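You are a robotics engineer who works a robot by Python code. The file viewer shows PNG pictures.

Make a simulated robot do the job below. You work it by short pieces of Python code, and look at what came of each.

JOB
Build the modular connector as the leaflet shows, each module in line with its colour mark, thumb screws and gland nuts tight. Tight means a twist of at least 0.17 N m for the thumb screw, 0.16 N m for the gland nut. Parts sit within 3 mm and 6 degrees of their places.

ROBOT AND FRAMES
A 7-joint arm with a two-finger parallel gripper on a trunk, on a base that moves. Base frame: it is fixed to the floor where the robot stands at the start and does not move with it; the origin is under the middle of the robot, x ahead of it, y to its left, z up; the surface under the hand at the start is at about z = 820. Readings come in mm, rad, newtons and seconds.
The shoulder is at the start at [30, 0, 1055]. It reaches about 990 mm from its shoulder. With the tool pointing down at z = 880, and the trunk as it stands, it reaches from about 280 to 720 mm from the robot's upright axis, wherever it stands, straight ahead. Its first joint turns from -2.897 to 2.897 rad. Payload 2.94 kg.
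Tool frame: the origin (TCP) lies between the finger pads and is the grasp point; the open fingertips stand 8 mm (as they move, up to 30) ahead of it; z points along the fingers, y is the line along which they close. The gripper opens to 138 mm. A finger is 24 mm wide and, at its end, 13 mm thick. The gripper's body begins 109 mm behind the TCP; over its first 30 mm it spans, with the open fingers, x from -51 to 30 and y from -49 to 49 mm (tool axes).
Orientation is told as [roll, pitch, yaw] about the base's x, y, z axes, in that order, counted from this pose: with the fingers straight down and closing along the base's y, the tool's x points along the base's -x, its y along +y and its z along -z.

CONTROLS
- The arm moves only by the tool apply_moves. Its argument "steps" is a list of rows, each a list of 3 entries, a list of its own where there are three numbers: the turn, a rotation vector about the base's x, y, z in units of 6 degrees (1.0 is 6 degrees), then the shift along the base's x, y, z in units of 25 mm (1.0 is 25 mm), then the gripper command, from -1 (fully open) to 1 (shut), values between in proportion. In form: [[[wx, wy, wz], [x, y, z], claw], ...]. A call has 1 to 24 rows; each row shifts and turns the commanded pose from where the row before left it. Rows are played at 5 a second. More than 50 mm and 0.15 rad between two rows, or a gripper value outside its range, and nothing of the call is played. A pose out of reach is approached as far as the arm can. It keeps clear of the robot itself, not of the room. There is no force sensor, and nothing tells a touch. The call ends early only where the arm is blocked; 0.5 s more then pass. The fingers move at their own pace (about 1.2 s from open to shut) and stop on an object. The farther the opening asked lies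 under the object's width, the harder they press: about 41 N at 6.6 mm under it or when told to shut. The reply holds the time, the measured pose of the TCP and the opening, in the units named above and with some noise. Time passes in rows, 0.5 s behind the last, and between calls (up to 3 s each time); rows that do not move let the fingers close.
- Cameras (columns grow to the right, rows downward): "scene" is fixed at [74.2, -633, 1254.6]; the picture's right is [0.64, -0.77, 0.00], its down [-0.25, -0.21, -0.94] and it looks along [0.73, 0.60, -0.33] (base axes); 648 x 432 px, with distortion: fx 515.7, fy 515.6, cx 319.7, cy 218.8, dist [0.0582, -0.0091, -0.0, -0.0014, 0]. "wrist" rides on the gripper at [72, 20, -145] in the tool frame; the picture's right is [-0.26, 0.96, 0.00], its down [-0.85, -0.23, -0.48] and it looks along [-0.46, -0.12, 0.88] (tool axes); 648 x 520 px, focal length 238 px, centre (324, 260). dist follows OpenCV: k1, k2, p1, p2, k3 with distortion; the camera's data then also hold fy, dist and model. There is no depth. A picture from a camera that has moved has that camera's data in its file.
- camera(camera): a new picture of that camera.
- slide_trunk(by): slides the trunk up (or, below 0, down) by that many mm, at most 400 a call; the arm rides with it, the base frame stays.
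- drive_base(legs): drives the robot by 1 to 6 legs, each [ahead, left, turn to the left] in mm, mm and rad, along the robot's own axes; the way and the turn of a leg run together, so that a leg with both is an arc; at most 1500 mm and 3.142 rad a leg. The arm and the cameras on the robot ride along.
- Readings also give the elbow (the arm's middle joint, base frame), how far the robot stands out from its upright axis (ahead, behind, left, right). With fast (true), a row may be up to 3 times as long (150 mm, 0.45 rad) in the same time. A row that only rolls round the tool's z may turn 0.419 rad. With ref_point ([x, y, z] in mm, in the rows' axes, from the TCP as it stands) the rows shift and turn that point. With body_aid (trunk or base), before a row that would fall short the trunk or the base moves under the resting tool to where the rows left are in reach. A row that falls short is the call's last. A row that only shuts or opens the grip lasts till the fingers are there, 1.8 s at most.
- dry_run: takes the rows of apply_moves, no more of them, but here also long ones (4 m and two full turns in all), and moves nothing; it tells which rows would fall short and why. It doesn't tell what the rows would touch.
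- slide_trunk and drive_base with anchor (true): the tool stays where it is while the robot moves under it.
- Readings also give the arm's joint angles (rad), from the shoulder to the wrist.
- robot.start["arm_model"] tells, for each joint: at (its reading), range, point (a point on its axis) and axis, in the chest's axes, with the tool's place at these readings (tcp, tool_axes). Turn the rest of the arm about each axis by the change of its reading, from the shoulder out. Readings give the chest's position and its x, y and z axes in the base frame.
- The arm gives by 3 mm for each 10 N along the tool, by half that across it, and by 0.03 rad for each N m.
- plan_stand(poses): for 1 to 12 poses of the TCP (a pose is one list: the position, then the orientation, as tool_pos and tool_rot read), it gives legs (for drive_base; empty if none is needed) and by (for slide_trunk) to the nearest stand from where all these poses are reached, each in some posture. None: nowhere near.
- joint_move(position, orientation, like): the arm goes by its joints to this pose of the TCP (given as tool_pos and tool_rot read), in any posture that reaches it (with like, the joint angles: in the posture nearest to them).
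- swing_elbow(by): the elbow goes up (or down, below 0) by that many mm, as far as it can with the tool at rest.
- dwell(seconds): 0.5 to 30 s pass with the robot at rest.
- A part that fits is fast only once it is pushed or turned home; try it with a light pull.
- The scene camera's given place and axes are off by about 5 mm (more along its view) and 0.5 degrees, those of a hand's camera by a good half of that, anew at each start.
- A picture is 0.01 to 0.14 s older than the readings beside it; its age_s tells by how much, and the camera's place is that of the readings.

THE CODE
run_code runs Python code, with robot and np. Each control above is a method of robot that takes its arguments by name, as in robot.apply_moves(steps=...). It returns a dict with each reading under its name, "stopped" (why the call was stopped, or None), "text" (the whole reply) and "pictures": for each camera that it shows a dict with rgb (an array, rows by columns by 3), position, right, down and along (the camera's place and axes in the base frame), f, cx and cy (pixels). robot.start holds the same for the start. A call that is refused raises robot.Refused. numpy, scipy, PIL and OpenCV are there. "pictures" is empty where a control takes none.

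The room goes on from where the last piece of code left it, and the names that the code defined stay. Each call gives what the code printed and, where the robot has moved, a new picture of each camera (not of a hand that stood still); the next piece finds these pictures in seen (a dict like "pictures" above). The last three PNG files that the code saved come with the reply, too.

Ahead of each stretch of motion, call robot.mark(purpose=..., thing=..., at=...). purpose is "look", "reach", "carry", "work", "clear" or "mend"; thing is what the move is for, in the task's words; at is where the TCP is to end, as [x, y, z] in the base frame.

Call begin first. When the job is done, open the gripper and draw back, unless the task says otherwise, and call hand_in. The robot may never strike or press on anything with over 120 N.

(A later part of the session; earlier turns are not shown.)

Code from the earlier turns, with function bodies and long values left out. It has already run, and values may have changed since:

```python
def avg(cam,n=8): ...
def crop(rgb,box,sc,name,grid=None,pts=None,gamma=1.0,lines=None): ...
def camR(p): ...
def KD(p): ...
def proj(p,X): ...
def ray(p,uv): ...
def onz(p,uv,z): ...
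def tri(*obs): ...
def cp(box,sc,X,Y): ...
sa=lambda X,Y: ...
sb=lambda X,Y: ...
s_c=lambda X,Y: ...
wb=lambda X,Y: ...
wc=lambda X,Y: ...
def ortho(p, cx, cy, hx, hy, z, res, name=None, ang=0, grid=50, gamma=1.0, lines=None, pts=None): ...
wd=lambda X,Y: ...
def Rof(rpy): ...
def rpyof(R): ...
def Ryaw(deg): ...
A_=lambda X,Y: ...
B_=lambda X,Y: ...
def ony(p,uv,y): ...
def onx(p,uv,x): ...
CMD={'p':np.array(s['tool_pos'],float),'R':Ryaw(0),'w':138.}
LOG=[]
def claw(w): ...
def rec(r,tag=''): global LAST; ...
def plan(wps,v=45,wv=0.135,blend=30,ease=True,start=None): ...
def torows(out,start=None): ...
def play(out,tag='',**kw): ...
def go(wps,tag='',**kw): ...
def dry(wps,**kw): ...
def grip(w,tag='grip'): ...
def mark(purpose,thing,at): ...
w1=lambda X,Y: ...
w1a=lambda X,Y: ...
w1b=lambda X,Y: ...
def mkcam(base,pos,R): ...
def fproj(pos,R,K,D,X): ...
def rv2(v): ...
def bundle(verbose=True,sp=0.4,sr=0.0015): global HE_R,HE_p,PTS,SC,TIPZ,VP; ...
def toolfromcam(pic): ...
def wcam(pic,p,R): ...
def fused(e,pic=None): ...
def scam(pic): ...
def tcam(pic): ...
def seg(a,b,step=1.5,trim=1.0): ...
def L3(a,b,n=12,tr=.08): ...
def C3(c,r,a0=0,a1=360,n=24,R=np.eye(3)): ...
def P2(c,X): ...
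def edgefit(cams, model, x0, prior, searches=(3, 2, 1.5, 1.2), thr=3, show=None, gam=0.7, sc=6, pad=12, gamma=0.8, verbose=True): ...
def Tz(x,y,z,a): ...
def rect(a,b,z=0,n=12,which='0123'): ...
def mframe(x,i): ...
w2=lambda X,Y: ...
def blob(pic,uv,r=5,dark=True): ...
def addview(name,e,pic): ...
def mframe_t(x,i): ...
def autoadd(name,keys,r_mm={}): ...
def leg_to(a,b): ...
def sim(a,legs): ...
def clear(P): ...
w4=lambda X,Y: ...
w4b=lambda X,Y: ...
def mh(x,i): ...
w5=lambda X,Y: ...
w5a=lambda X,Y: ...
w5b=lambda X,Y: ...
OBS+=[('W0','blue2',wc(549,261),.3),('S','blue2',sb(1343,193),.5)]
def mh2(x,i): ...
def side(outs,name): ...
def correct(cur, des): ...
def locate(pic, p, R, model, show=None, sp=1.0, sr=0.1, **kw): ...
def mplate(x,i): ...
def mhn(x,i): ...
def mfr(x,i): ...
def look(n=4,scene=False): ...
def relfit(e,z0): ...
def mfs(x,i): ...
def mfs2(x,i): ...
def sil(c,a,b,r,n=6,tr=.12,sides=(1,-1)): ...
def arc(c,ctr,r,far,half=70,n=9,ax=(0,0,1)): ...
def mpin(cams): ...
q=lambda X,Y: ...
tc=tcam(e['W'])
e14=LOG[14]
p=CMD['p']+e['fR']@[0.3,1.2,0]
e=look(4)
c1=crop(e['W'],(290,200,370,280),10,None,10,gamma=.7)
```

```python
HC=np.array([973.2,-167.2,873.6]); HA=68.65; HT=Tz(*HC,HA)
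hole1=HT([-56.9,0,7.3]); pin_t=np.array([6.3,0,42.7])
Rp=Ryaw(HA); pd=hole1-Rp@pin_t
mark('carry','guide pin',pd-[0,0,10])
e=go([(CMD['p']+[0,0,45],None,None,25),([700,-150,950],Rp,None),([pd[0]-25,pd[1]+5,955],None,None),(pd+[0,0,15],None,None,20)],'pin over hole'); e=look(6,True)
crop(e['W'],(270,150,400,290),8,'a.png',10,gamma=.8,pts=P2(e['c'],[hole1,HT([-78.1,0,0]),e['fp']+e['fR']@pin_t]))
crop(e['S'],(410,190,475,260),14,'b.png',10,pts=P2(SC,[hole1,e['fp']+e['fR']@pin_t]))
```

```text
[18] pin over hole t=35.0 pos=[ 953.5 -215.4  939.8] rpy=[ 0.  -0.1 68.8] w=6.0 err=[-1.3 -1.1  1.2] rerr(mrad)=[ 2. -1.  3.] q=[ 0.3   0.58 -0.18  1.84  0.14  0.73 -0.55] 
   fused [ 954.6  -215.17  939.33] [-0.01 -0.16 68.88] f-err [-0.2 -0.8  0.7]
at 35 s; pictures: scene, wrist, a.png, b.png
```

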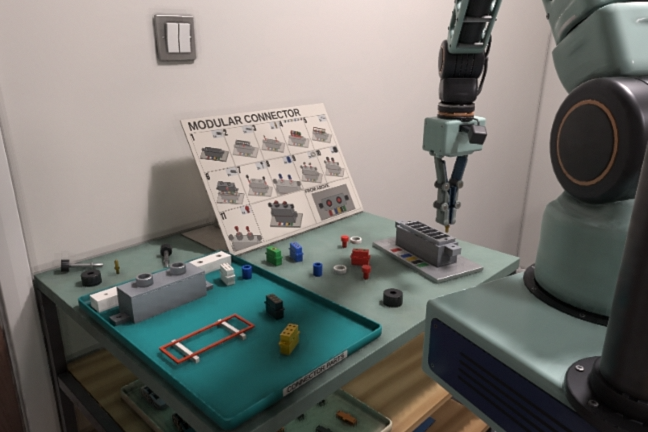

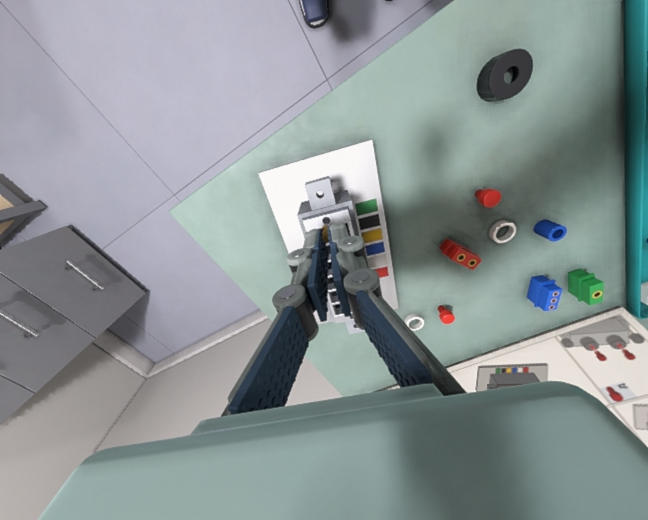

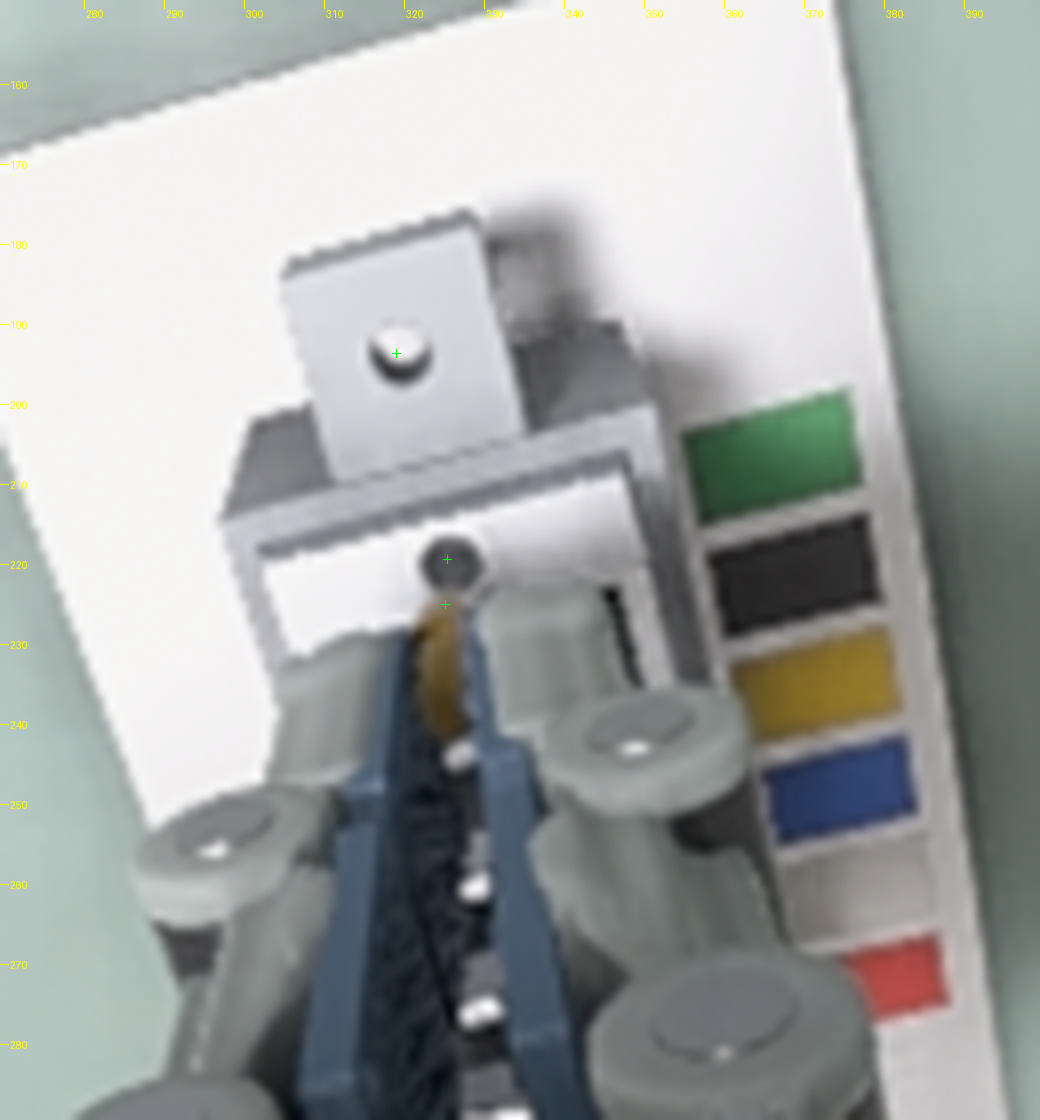

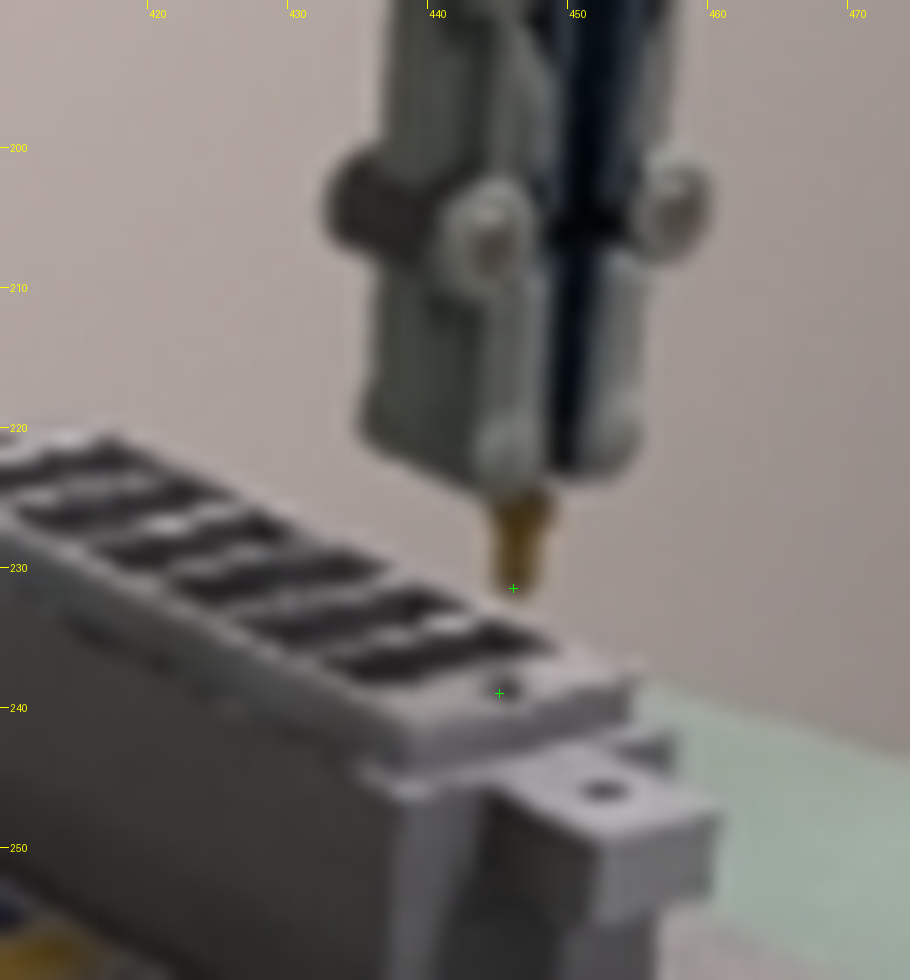

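```python
tc=tcam(e['W'])
crop(e['W'],(310,208,345,250),24,'a.png',5,gamma=.7,lines=[P2(tc,C3([6.3,0,z],r,0,359,n=30)) for z,r in ((42.7,2),(30.7,5),(14.2,2))])
def circfit(c,ctr,r,a0=0,a1=360,rs=.5,show=None,searches=(2,1.5,1.2)):
    x=edgefit([c],lambda x,i:[C3([x[0],x[1],ctr[2]],x[2],a0,a1,n=20)],[ctr[0],ctr[1],r],[3,3,rs],searches=searches,show=show)
    return np.array([x[0],x[1],ctr[2]])
def totool(e,X): return (np.array(X)-e['fp'])@e['fR']
h=circfit(e['c'],hole1,3.3,HA+50,HA+310); er=circfit(e['c'],HT([-78.1,0,0]),3.2)
print(totool(e,h),totool(e,er),h-er,np.linalg.norm((h-er)[:2]))
h14=circfit(e14['c'],hole1+[-.5,0,0],3.3); er14=circfit(e14['c'],HT([-78.1,0,0])+[-.6,.7,0],3.2); print(h14-er14,np.linalg.norm((h14-er14)[:2]))
crop(LOG[16]['W'],(310,208,345,250),24,'b.png',5,gamma=.7,lines=[P2(tc,C3([6.93,1.17,z],r,0,359,n=30)) for z,r in ((41.8,2),(29.8,5),(13.3,2))])
```

```text
fit [ 952.57 -219.42    3.27] sd [0.08 0.11 0.07] rms px 0.05
fit [ 944.71 -239.58    3.04] sd [0.13 0.11 0.08] rms px 0.4
[ 4.85  0.36 58.41] [26.52  0.44 65.66] [ 7.87 20.16  7.3 ] 21.64194244070938
fit [ 952.06 -219.7     3.47] sd [0.08 0.07 0.05] rms px 0.2
fit [ 943.85 -239.04    2.86] sd [0.07 0.07 0.05] rms px 0.23
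[ 8.21 19.35  7.3 ] 21.015598734000235
at 35 s; pictures: a.png, b.png
```

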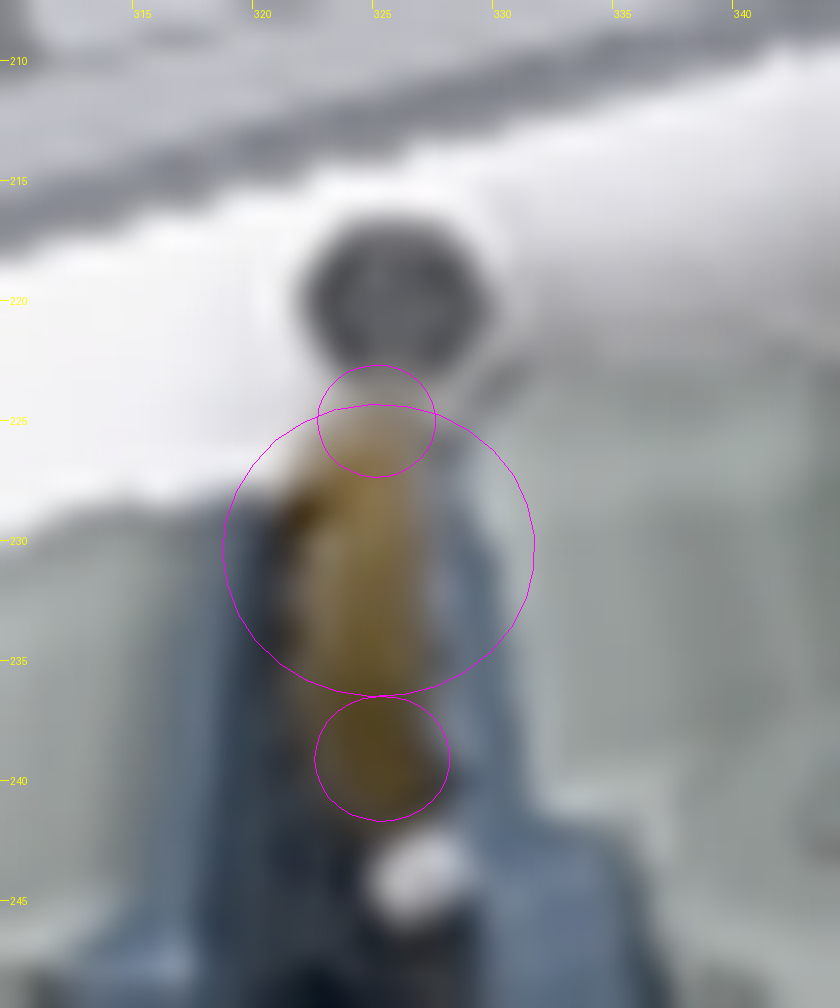

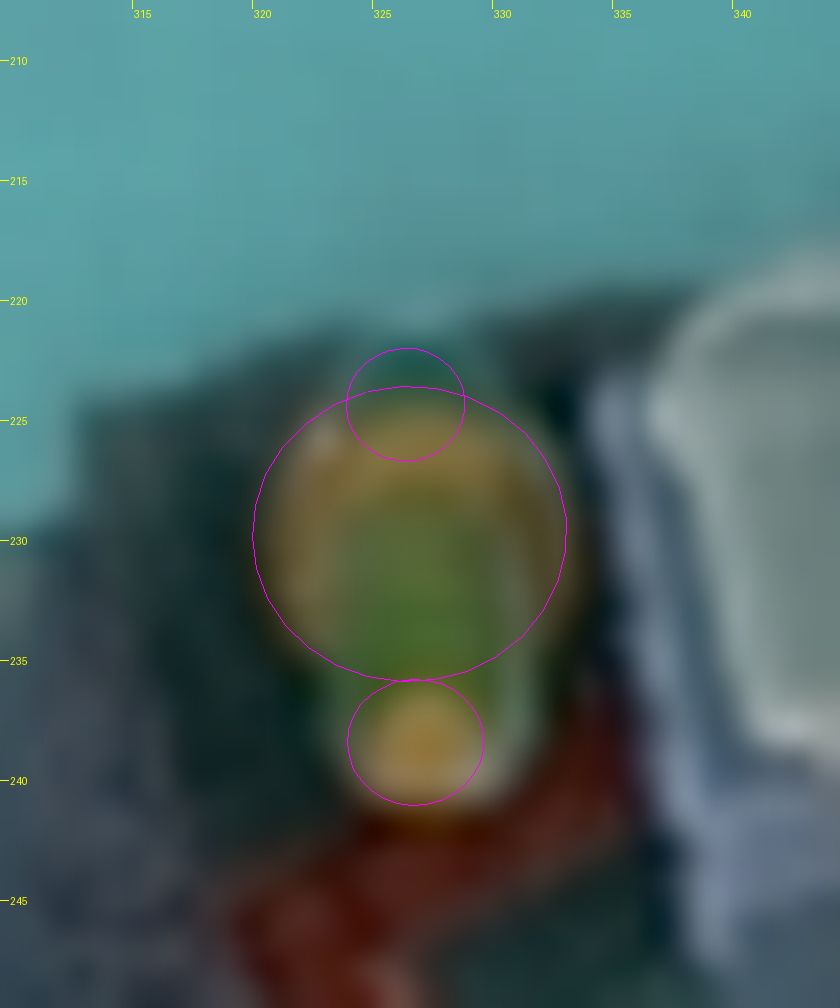

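```python
p=CMD['p']+e['fR']@[-.7,.4,0]
mark('work','guide pin',p+[0,0,-26])
e=go([(p+[0,0,-12],None,None,8),(p+[0,0,-21],None,None,3.5)],'pin in'); e=look(4,True)
o=[crop(e['W'],(300,195,355,255),12,None,10,gamma=.8),crop(e['S'],(425,205,470,255),14,None,10)]; side(o,'a.png')
```

```text
[19] pin in t=36.3 pos=[ 954.3 -212.9  919.7] rpy=[-0.1 -0.1 68.8] w=6.0 err=[-0.4  0.6  2.1] rerr(mrad)=[ 2. -2.  3.] q=[ 0.3   0.62 -0.17  1.84  0.15  0.69 -0.55] 
   fused [ 955.25 -213.32  919.06] [-0.13 -0.12 68.85] f-err [0.6 0.2 1.5]
at 36 s; pictures: scene, wrist, a.png
```

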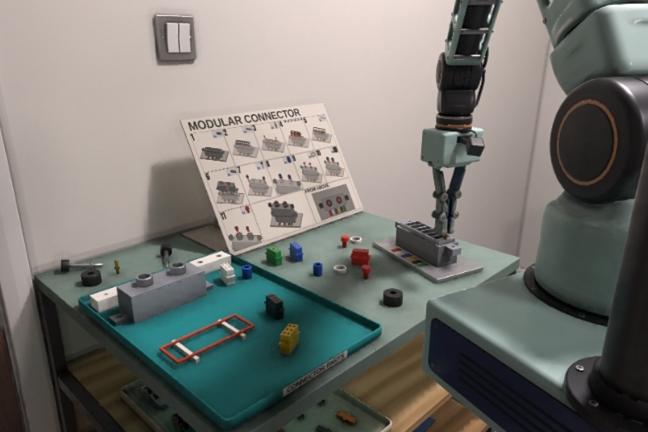

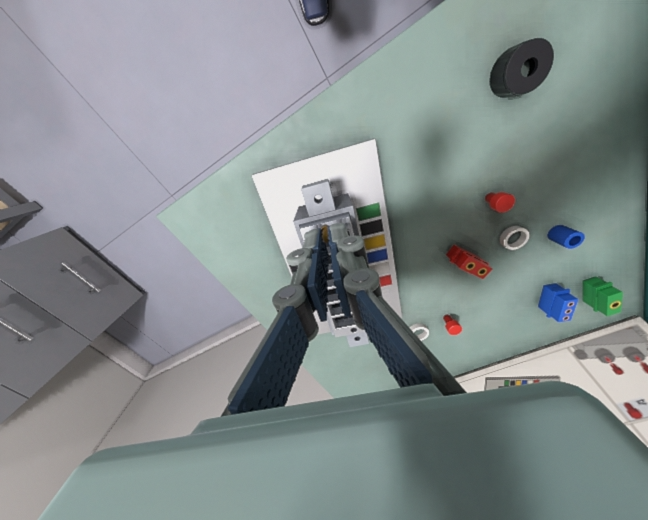

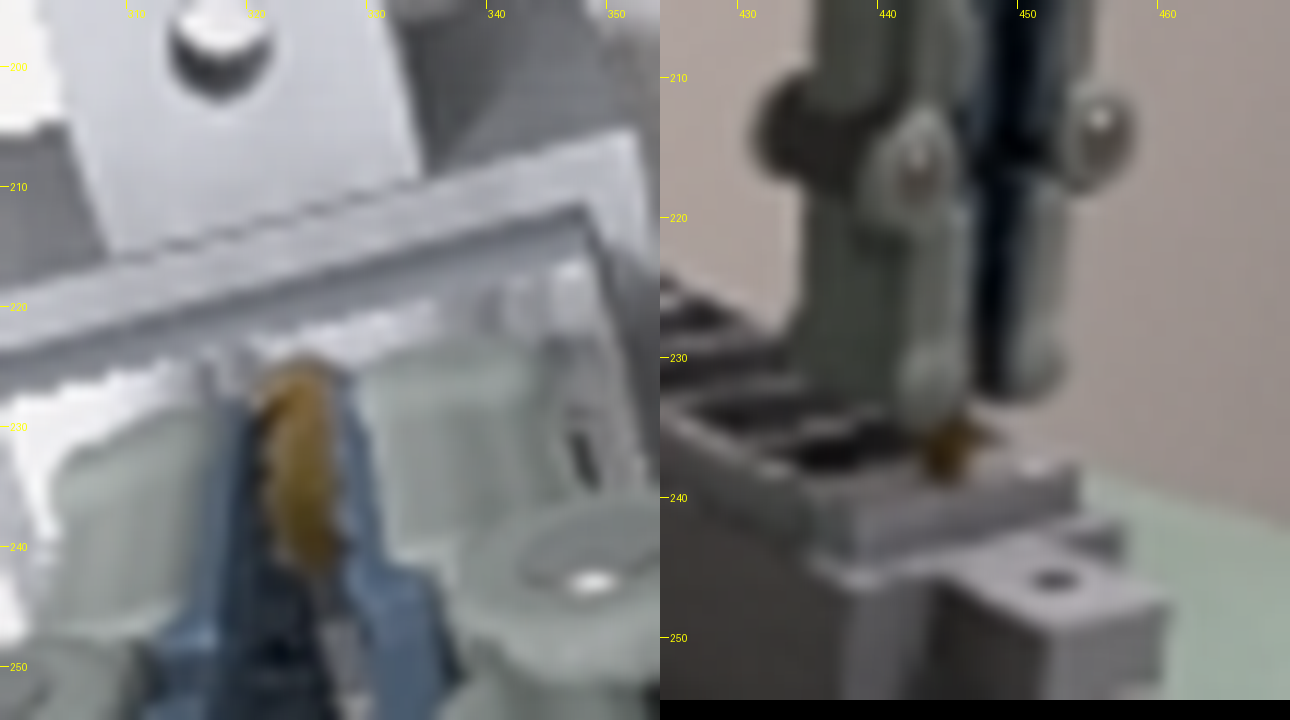

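```python
p=CMD['p'].copy()
e=go([(p+[0,0,-11],None,None,3)],'pin press'); e=look(4,True)
o=[crop(e['W'],(300,195,355,255),12,None,10,gamma=.8),crop(e['S'],(425,205,470,255),14,None,10)]; side(o,'a.png')
```

```text
[20] pin press t=37.6 pos=[ 953.9 -214.4  915.5] rpy=[-0.1 -0.1 68.8] w=6.0 err=[-0.8 -0.9  8.9] rerr(mrad)=[ 2. -2.  3.] q=[ 0.3   0.63 -0.17  1.84  0.15  0.68 -0.56] 
   fused [ 953.8  -214.18  914.85] [-0.04 -0.13 68.82] f-err [-0.9 -0.6  8.2]
at 38 s; pictures: scene, wrist, a.png
```

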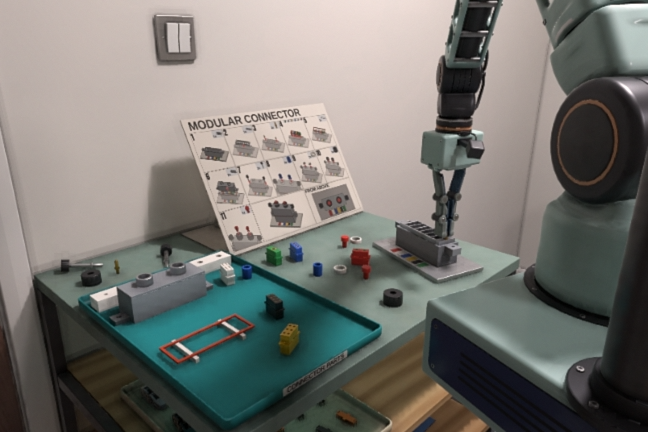

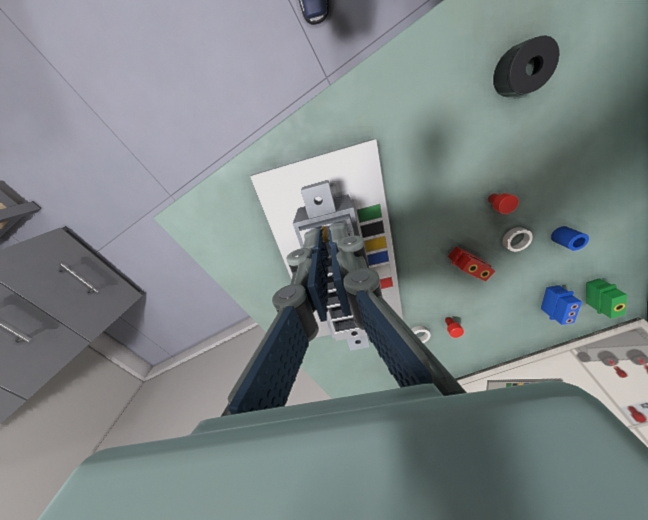

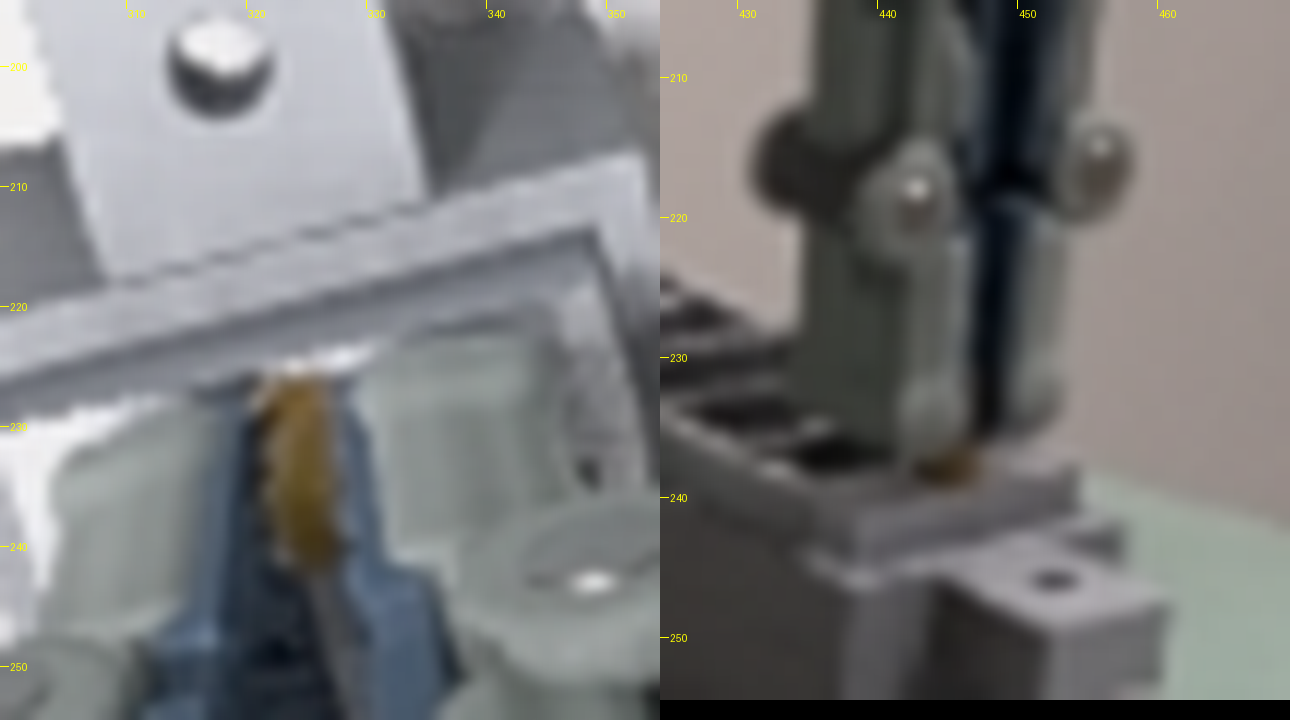

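```python
p=CMD['p'].copy(); p[2]=916.3
e=go([(p,None,None,5)],'pin pull'); e=look(4,True)
o=[crop(x['W'],(295,190,360,255),10,None,10,gamma=.8) for x in (LOG[20],e)]; side(o,'a.png')
o=[crop(x['S'],(415,215,470,255),14,None,10) for x in (LOG[20],e)]; side(o,'b.png')
```

```text
[21] pin pull t=38.7 pos=[ 954.6 -214.1  917.1] rpy=[-0.1 -0.1 68.8] w=6.0 err=[-0.1 -0.6  0.8] rerr(mrad)=[ 2. -2.  3.] q=[ 0.3   0.62 -0.17  1.84  0.15  0.69 -0.55] 
   fused [ 954.61 -214.26  917.  ] [-0.05 -0.17 68.81] f-err [-0.1 -0.7  0.7]
at 39 s; pictures: scene, wrist, a.png, b.png
```

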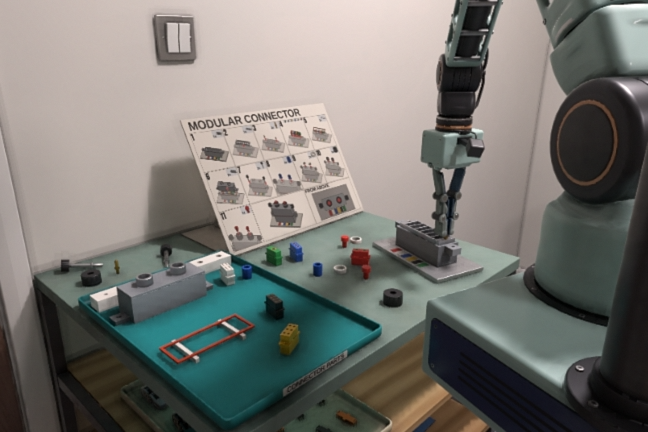

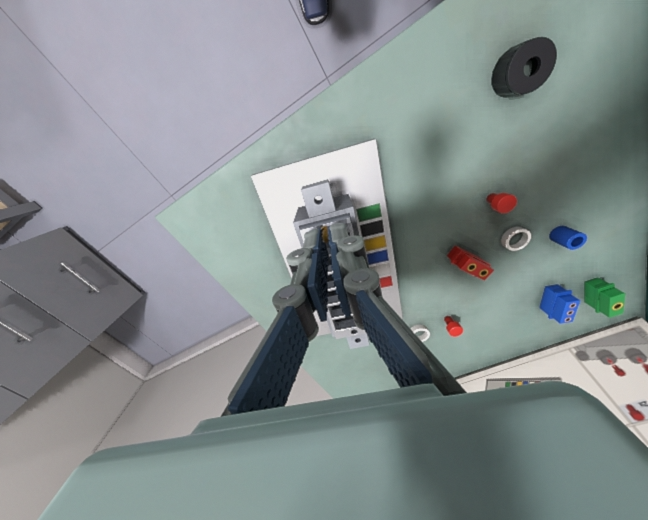

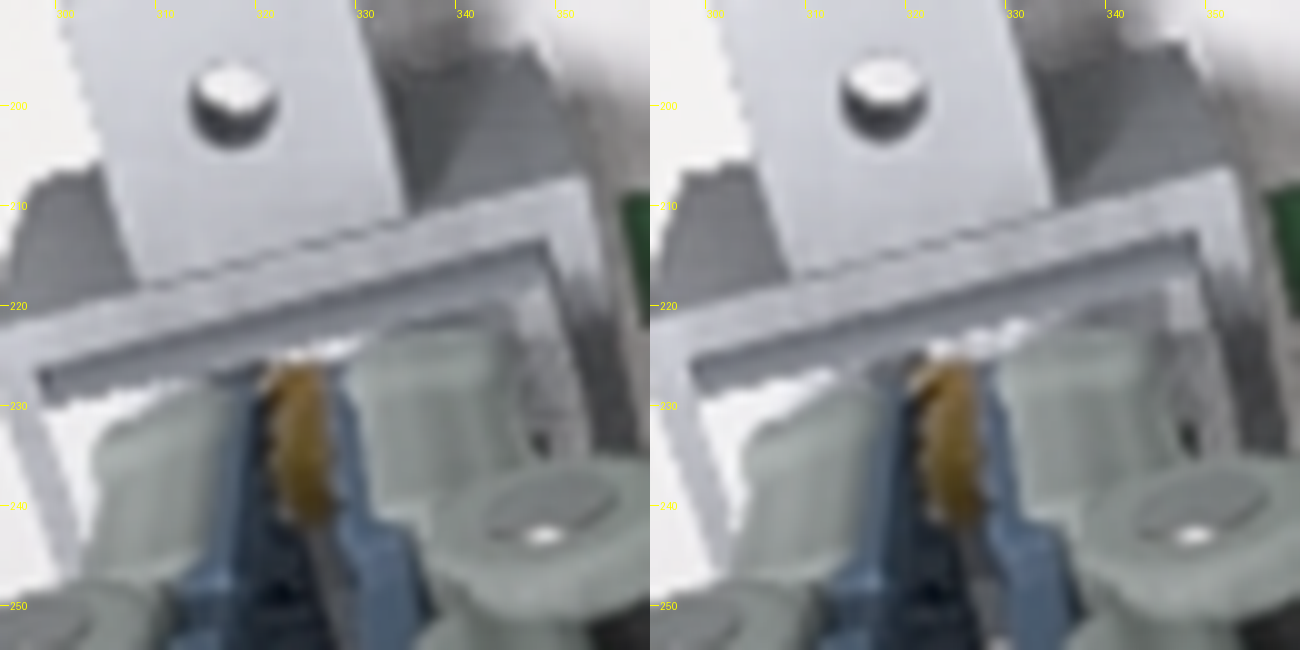

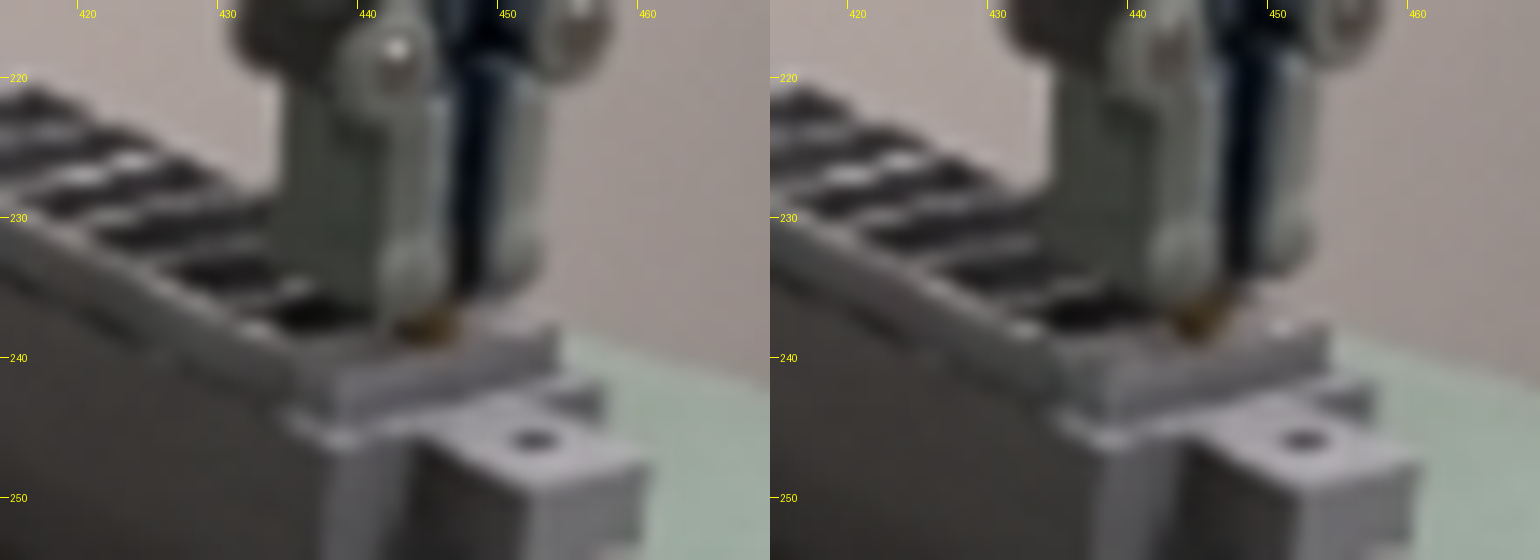

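```python
def Rtilt(yaw,t,roll=0): return Rof(np.radians([roll,-t,yaw]))
p=CMD['p'].copy(); p[2]=910.5
mark('work','guide pin',p+[0,0,4])
go([(p,None,None,4)],'pin seat',ease=False)
p=p+[0,0,3]
mark('clear','guide pin',p+[0,0,40])
play([(p,CMD['R'],0),(p,CMD['R'],18),(p,CMD['R'],18)],'release')
P2top=PTS['pin2'].copy(); Rg=Rtilt(95,24)
cross=P2top-[0,0,12]           # where the pad's end crosses the pin
pg=cross-Rg@[6.5,0,26.5]; print(pg)
ph=pg-Rg@[0,0,25]+[0,0,12]
wps=[(p+[0,0,45],None,None,25),([700,0,985],Rtilt(85,8),None),([545,190,950],Rg,None),(ph,None,None,25)]
dry(wps+[(pg,None,None,20)])
```

```text
[22] pin seat t=39.2 pos=[ 953.8 -213.7  915.6] rpy=[-0.1 -0.1 68.8] w=6.0 err=[-0.9 -0.2  5.1] rerr(mrad)=[ 2. -2.  3.] q=[ 0.3   0.63 -0.17  1.84  0.15  0.68 -0.56] 
[23] release t=40.1 pos=[ 953.8 -213.7  915.6] rpy=[-0.1 -0.1 68.8] w=18.2 err=[-0.9 -0.2  2.1] rerr(mrad)=[ 2. -2.  3.] q=[ 0.3   0.63 -0.17  1.84  0.15  0.68 -0.55] 
[529.04 238.07 865.94]
21 every row is in reach
at 40 s; pictures: scene, wrist
```

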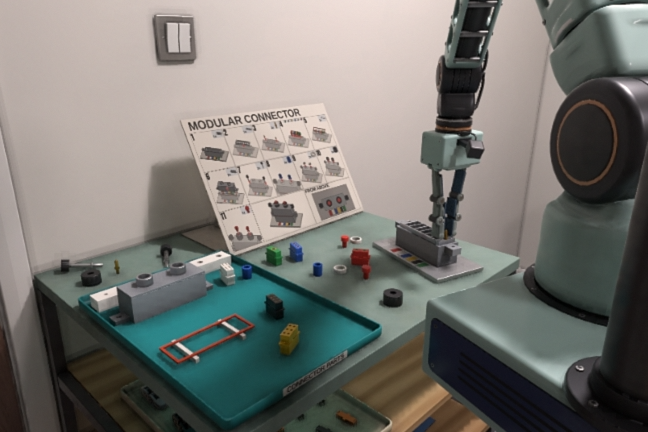

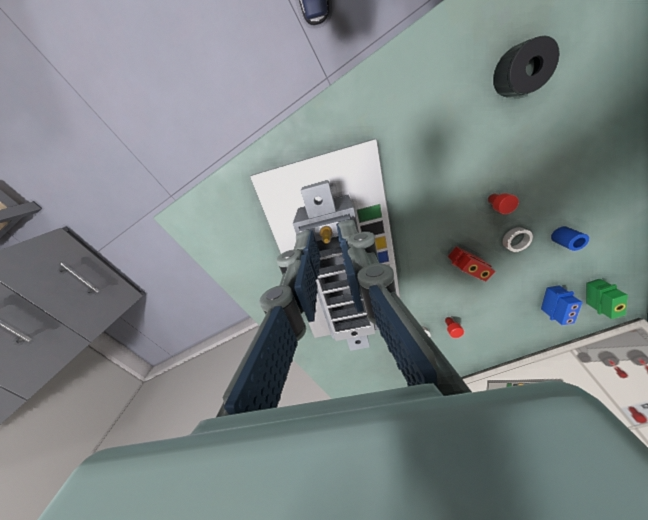

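```python
mark('reach','guide pin',pg)
e=go(wps,'over pin2'); e=look(6,True)
crop(e['W'],(270,170,400,300),9,'a.png',10,gamma=.7,pts=P2(e['c'],[PTS['pin2']-[0,0,h] for h in (0,16,28.5)]))
print(totool(e,PTS['pin2']))
```

```text
[24] over pin2 t=44.4 pos=[530.1 226.7 901.8] rpy=[ -0.1 -24.1  94.9] w=18.2 err=[ 0.2 -1.2  1. ] rerr(mrad)=[ 1. -2. -3.] q=[-0.48  1.16 -0.04  0.88  0.03  0.68  0.01] 
   fused [530.28 227.24 901.14] [ -0.13 -24.09  94.87] f-err [ 0.4 -0.7  0.4]
[ 6.06  0.45 52.11]
at 44 s; pictures: scene, wrist, a.png
```

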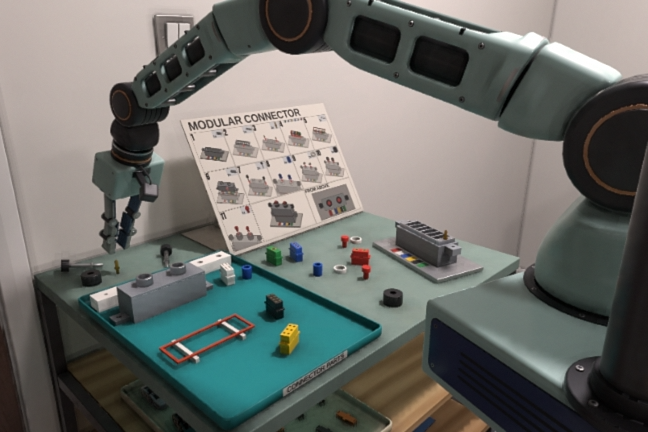

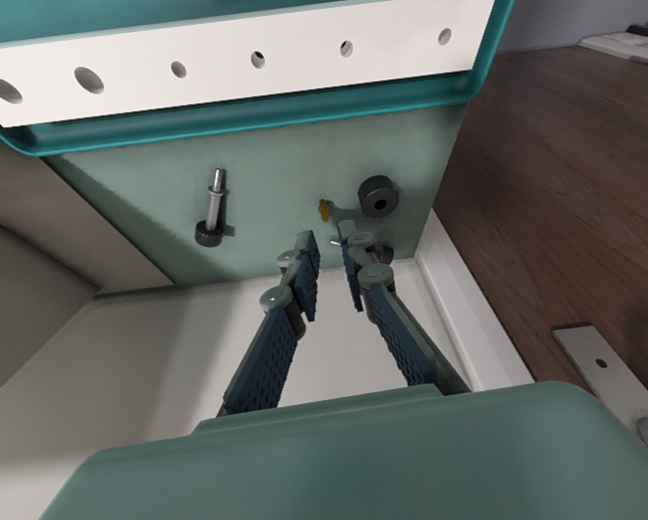

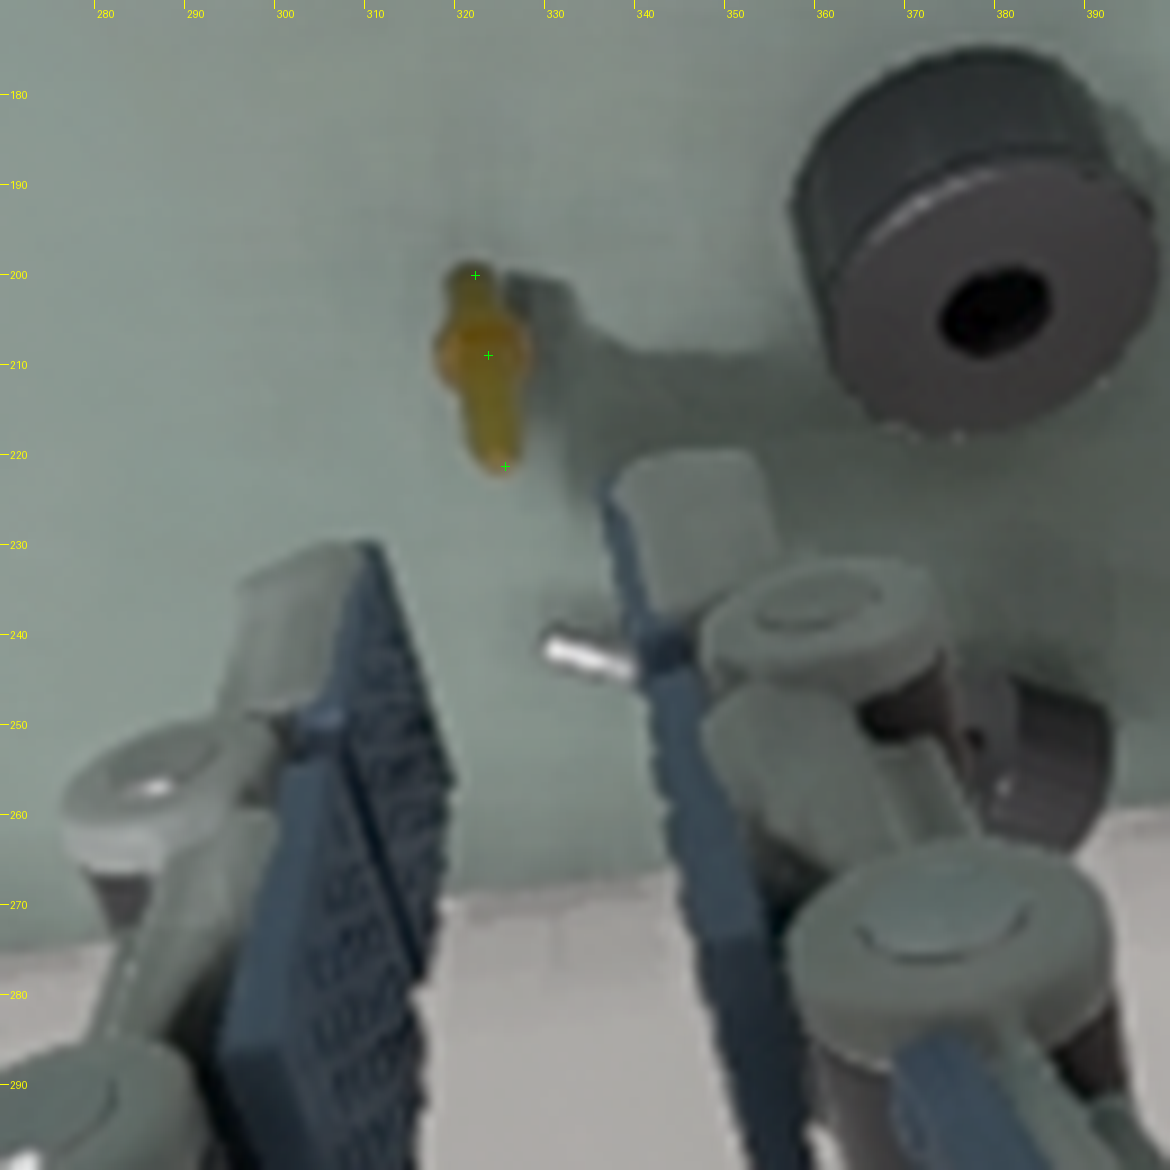

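```python
addview('W24',e,e['W'])
autoadd('W24',{'bar1':3.2,'bar2':3.2,'bar3':3.2,'bar4':3.2,'bar5':4.7,'nut2':5.5})
OBS.append(('W24','pin2',cp((270,170),9,502,461),.6))
addview('W15',LOG[15],LOG[15]['W']); autoadd('W15',{'nut1':5.5,'blue2':4,'blue1':4})
OBS.append(('W15','pin1',cp((270,170),9,498,518),.5))
OBS.append(('W15','yellow',np.array([260.7,168.5]),2))
addview('W18',LOG[18],LOG[18]['W']); autoadd('W18',{'nut1':5.5,'blue2':4,'green':2})
OBS.append(('W18','ear',cp((270,150),8,400,353),.3))
so=bundle(sp=.6,sr=.002)
print(HE_p,PTS['pin2'],PTS['ear'],PTS['bar1'],(PTS['pin2']-VP['W24'][0])@VP['W24'][1])
```

```text
bar1 [-0.02 -1.04]; bar2 [-1.   -3.98]; bar3 [-0.51 -3.43]; bar4 [-0.59 -0.69]; bar5 [-1.53  1.27]; nut2 [ 0.07 -0.84]; 
nut1 [ 0.   -0.36]; blue2 [-0.35 -0.39]; blue1 [-0.45  0.09]; 
nut1 [ 3.66 -2.76]; blue2 [0.72 0.49]; green [0.75 0.62]; 
cost 40.729884166664505 209 he [ 0.64 -3.5   0.21 -0.85  2.12  0.07] [0.38 0.31 1.44 1.42 1.51 1.14] 
sc [ 9.16  6.32 -0.54  4.66 -3.39 -4.01] [1.21 1.56 2.32 1.96 1.66 1.53] 
tip {'W0': np.float64(5.5319238261180494), 'W1': np.float64(27.036030721746286), 'W2': np.float64(27.21208040006717)} 11.393529125699551 1.123504304929686
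W0 yellow [-0.26 -0.7 ]
W0 gask2 [-1.    0.25]
W1 hood c1 [-1.13 -0.26]
W15 yellow [-4.21  2.08]
W0 tip-11w [-0.08  1.35]
W0 [-0.27 -0.18  0.01  0.69  0.13  0.61]
W1 [ 0.06 -0.32 -0.13 -0.3  -0.42  0.03]
W2 [ 0.26  0.36 -0.14  0.27  0.46 -0.3 ]
W3 [ 0.03  0.28  0.21  0.36 -0.54  0.15]
W4 [-0.04  0.36  0.22  0.17 -0.4   0.01]
W5 [-0.34 -0.63 -0.   -0.63  0.16 -0.11]
W24 [ 0.02  0.06 -0.01  1.21  1.52 -1.46]
W15 [-0.01 -0.05  0.07 -0.6  -0.35  1.53]
W18 [ 0.17 -0.   -0.21 -0.94 -0.75  1.1 ]
[  72.24   16.6  -140.79] [528.78 242.86 850.82] [ 944.58 -240.02  874.7 ] [451.51 140.39 845.13] [ 6.33  0.28 52.3 ]
at 44 s; pictures: none, as the robot has not moved
```

```python
OBS=[o for o in OBS if not(o[0]=='W15' and o[1]=='yellow')]
d=np.array([6.3,0.2,52.3])-[1.6,0,15.5]
p=CMD['p']+e['fR']@d; print(p,pg)
e=go([(p,None,None,13)],'at pin2'); e=look(6)
tc=tcam(e['W']); dn=e['fR'].T@[0,0,-1.]
def pinmodel(top,dn,c): 
    P=lambda h:top+dn*h
    return sil(c,P(2.5),P(14),3)+[arc(c,P(0),2,True,60,5,ax=dn),arc(c,P(17.5),5,False,100,11,ax=dn),arc(c,P(28),2.4,False,50,5,ax=dn)]
xp2=edgefit([tc],lambda x,i:pinmodel(x,dn,tc),totool(e,PTS['pin2']),[2,2,.4],searches=(2,1.5,1.2),show='a.png',sc=10,gamma=.6)
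print(totool(e,PTS['pin2']))
```

```text
[528.9  238.62 865.27] [529.04 238.07 865.94]
[25] at pin2 t=45.6 pos=[529.3 237.7 866.2] rpy=[ -0.1 -24.1  94.9] w=18.2 err=[ 0.4 -0.9  0.9] rerr(mrad)=[ 1. -2. -3.] q=[-0.48  1.26 -0.03  0.78  0.03  0.69  0.01] 
   fused [529.66 237.52 866.61] [ -0.11 -24.06  94.83] f-err [ 0.8 -1.1  1.3]
fit [ 1.47  0.18 17.59] sd [0.46 0.13 1.31] rms px 0.45
[ 1.51  0.46 16.61]
at 46 s; pictures: scene, wrist, a.png
```

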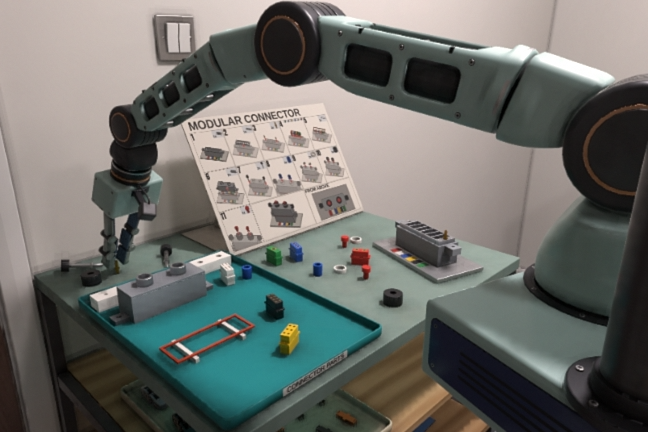

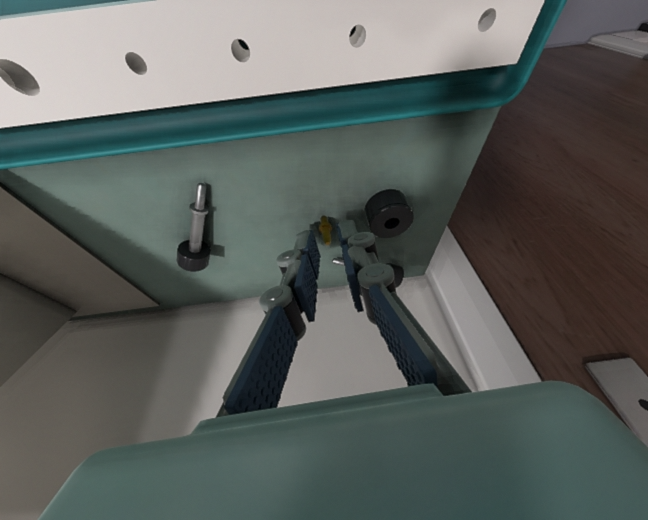

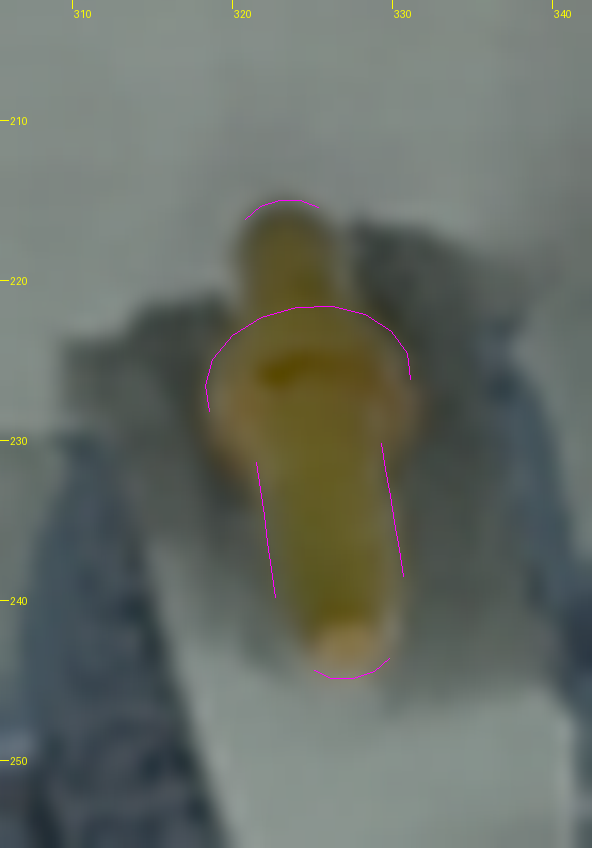

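```python
p=CMD['p']+[0,0,-1]
play([(p,CMD['R'],12),(p,CMD['R'],0),(p,CMD['R'],0)],'grip pin2'); e=look(4); Wg=e
top_t=np.array([1.3,0,16.2]); dn_t=dn.copy(); pin_t=top_t+28.3*dn_t
hole2=HT([56.9,0,8]); Rq=Rtilt(HA,24); pd=hole2-Rq@pin_t; print(pd)
mark('carry','guide pin',pd-[0,0,10])
e=go([(p+[0,-12,55],None,None,22),([560,160,965],None,None),([750,-20,985],Rtilt(80,24),None),([pd[0]-25,pd[1]+10,958],Rq,None),(pd+[0,0,15],None,None,20)],'pin2 over hole'); e=look(6,True)
tc=tcam(e['W'])
crop(e['W'],(280,150,380,260),10,'a.png',10,gamma=.8,pts=P2(e['c'],[hole2,e['fp']+e['fR']@pin_t,e['fp']+e['fR']@top_t]))
crop(e['S'],(385,185,470,255),12,'b.png',10,pts=P2(SC,[hole2,e['fp']+e['fR']@pin_t]))
```

```text
[26] grip pin2 t=46.5 pos=[529.8 238.3 866.2] rpy=[ -0.2 -24.1  95.3] w=6.4 err=[ 0.9 -0.3  1.9] rerr(mrad)=[ 1. -3.  4.] q=[-0.48  1.26 -0.03  0.78  0.03  0.68 -0.  ] 
   fused [529.84 238.3  865.61] [ -0.13 -24.1   95.3 ] f-err [ 0.9 -0.3  1.3]
[ 992.   -119.23  925.23]
[27] pin2 over hole t=50.9 pos=[ 993.4 -119.9  941. ] rpy=[ -0.2 -24.2  68.7] w=6.4 err=[ 1.4 -0.7  0.8] rerr(mrad)=[ 3. -5. -1.] q=[ 0.59  0.61  0.19  1.87  0.24  0.29 -0.67] 
   fused [ 993.75 -119.3   940.67] [ -0.22 -24.28  68.74] f-err [ 1.7 -0.1  0.4]
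at 51 s; pictures: scene, wrist, a.png, b.png
```

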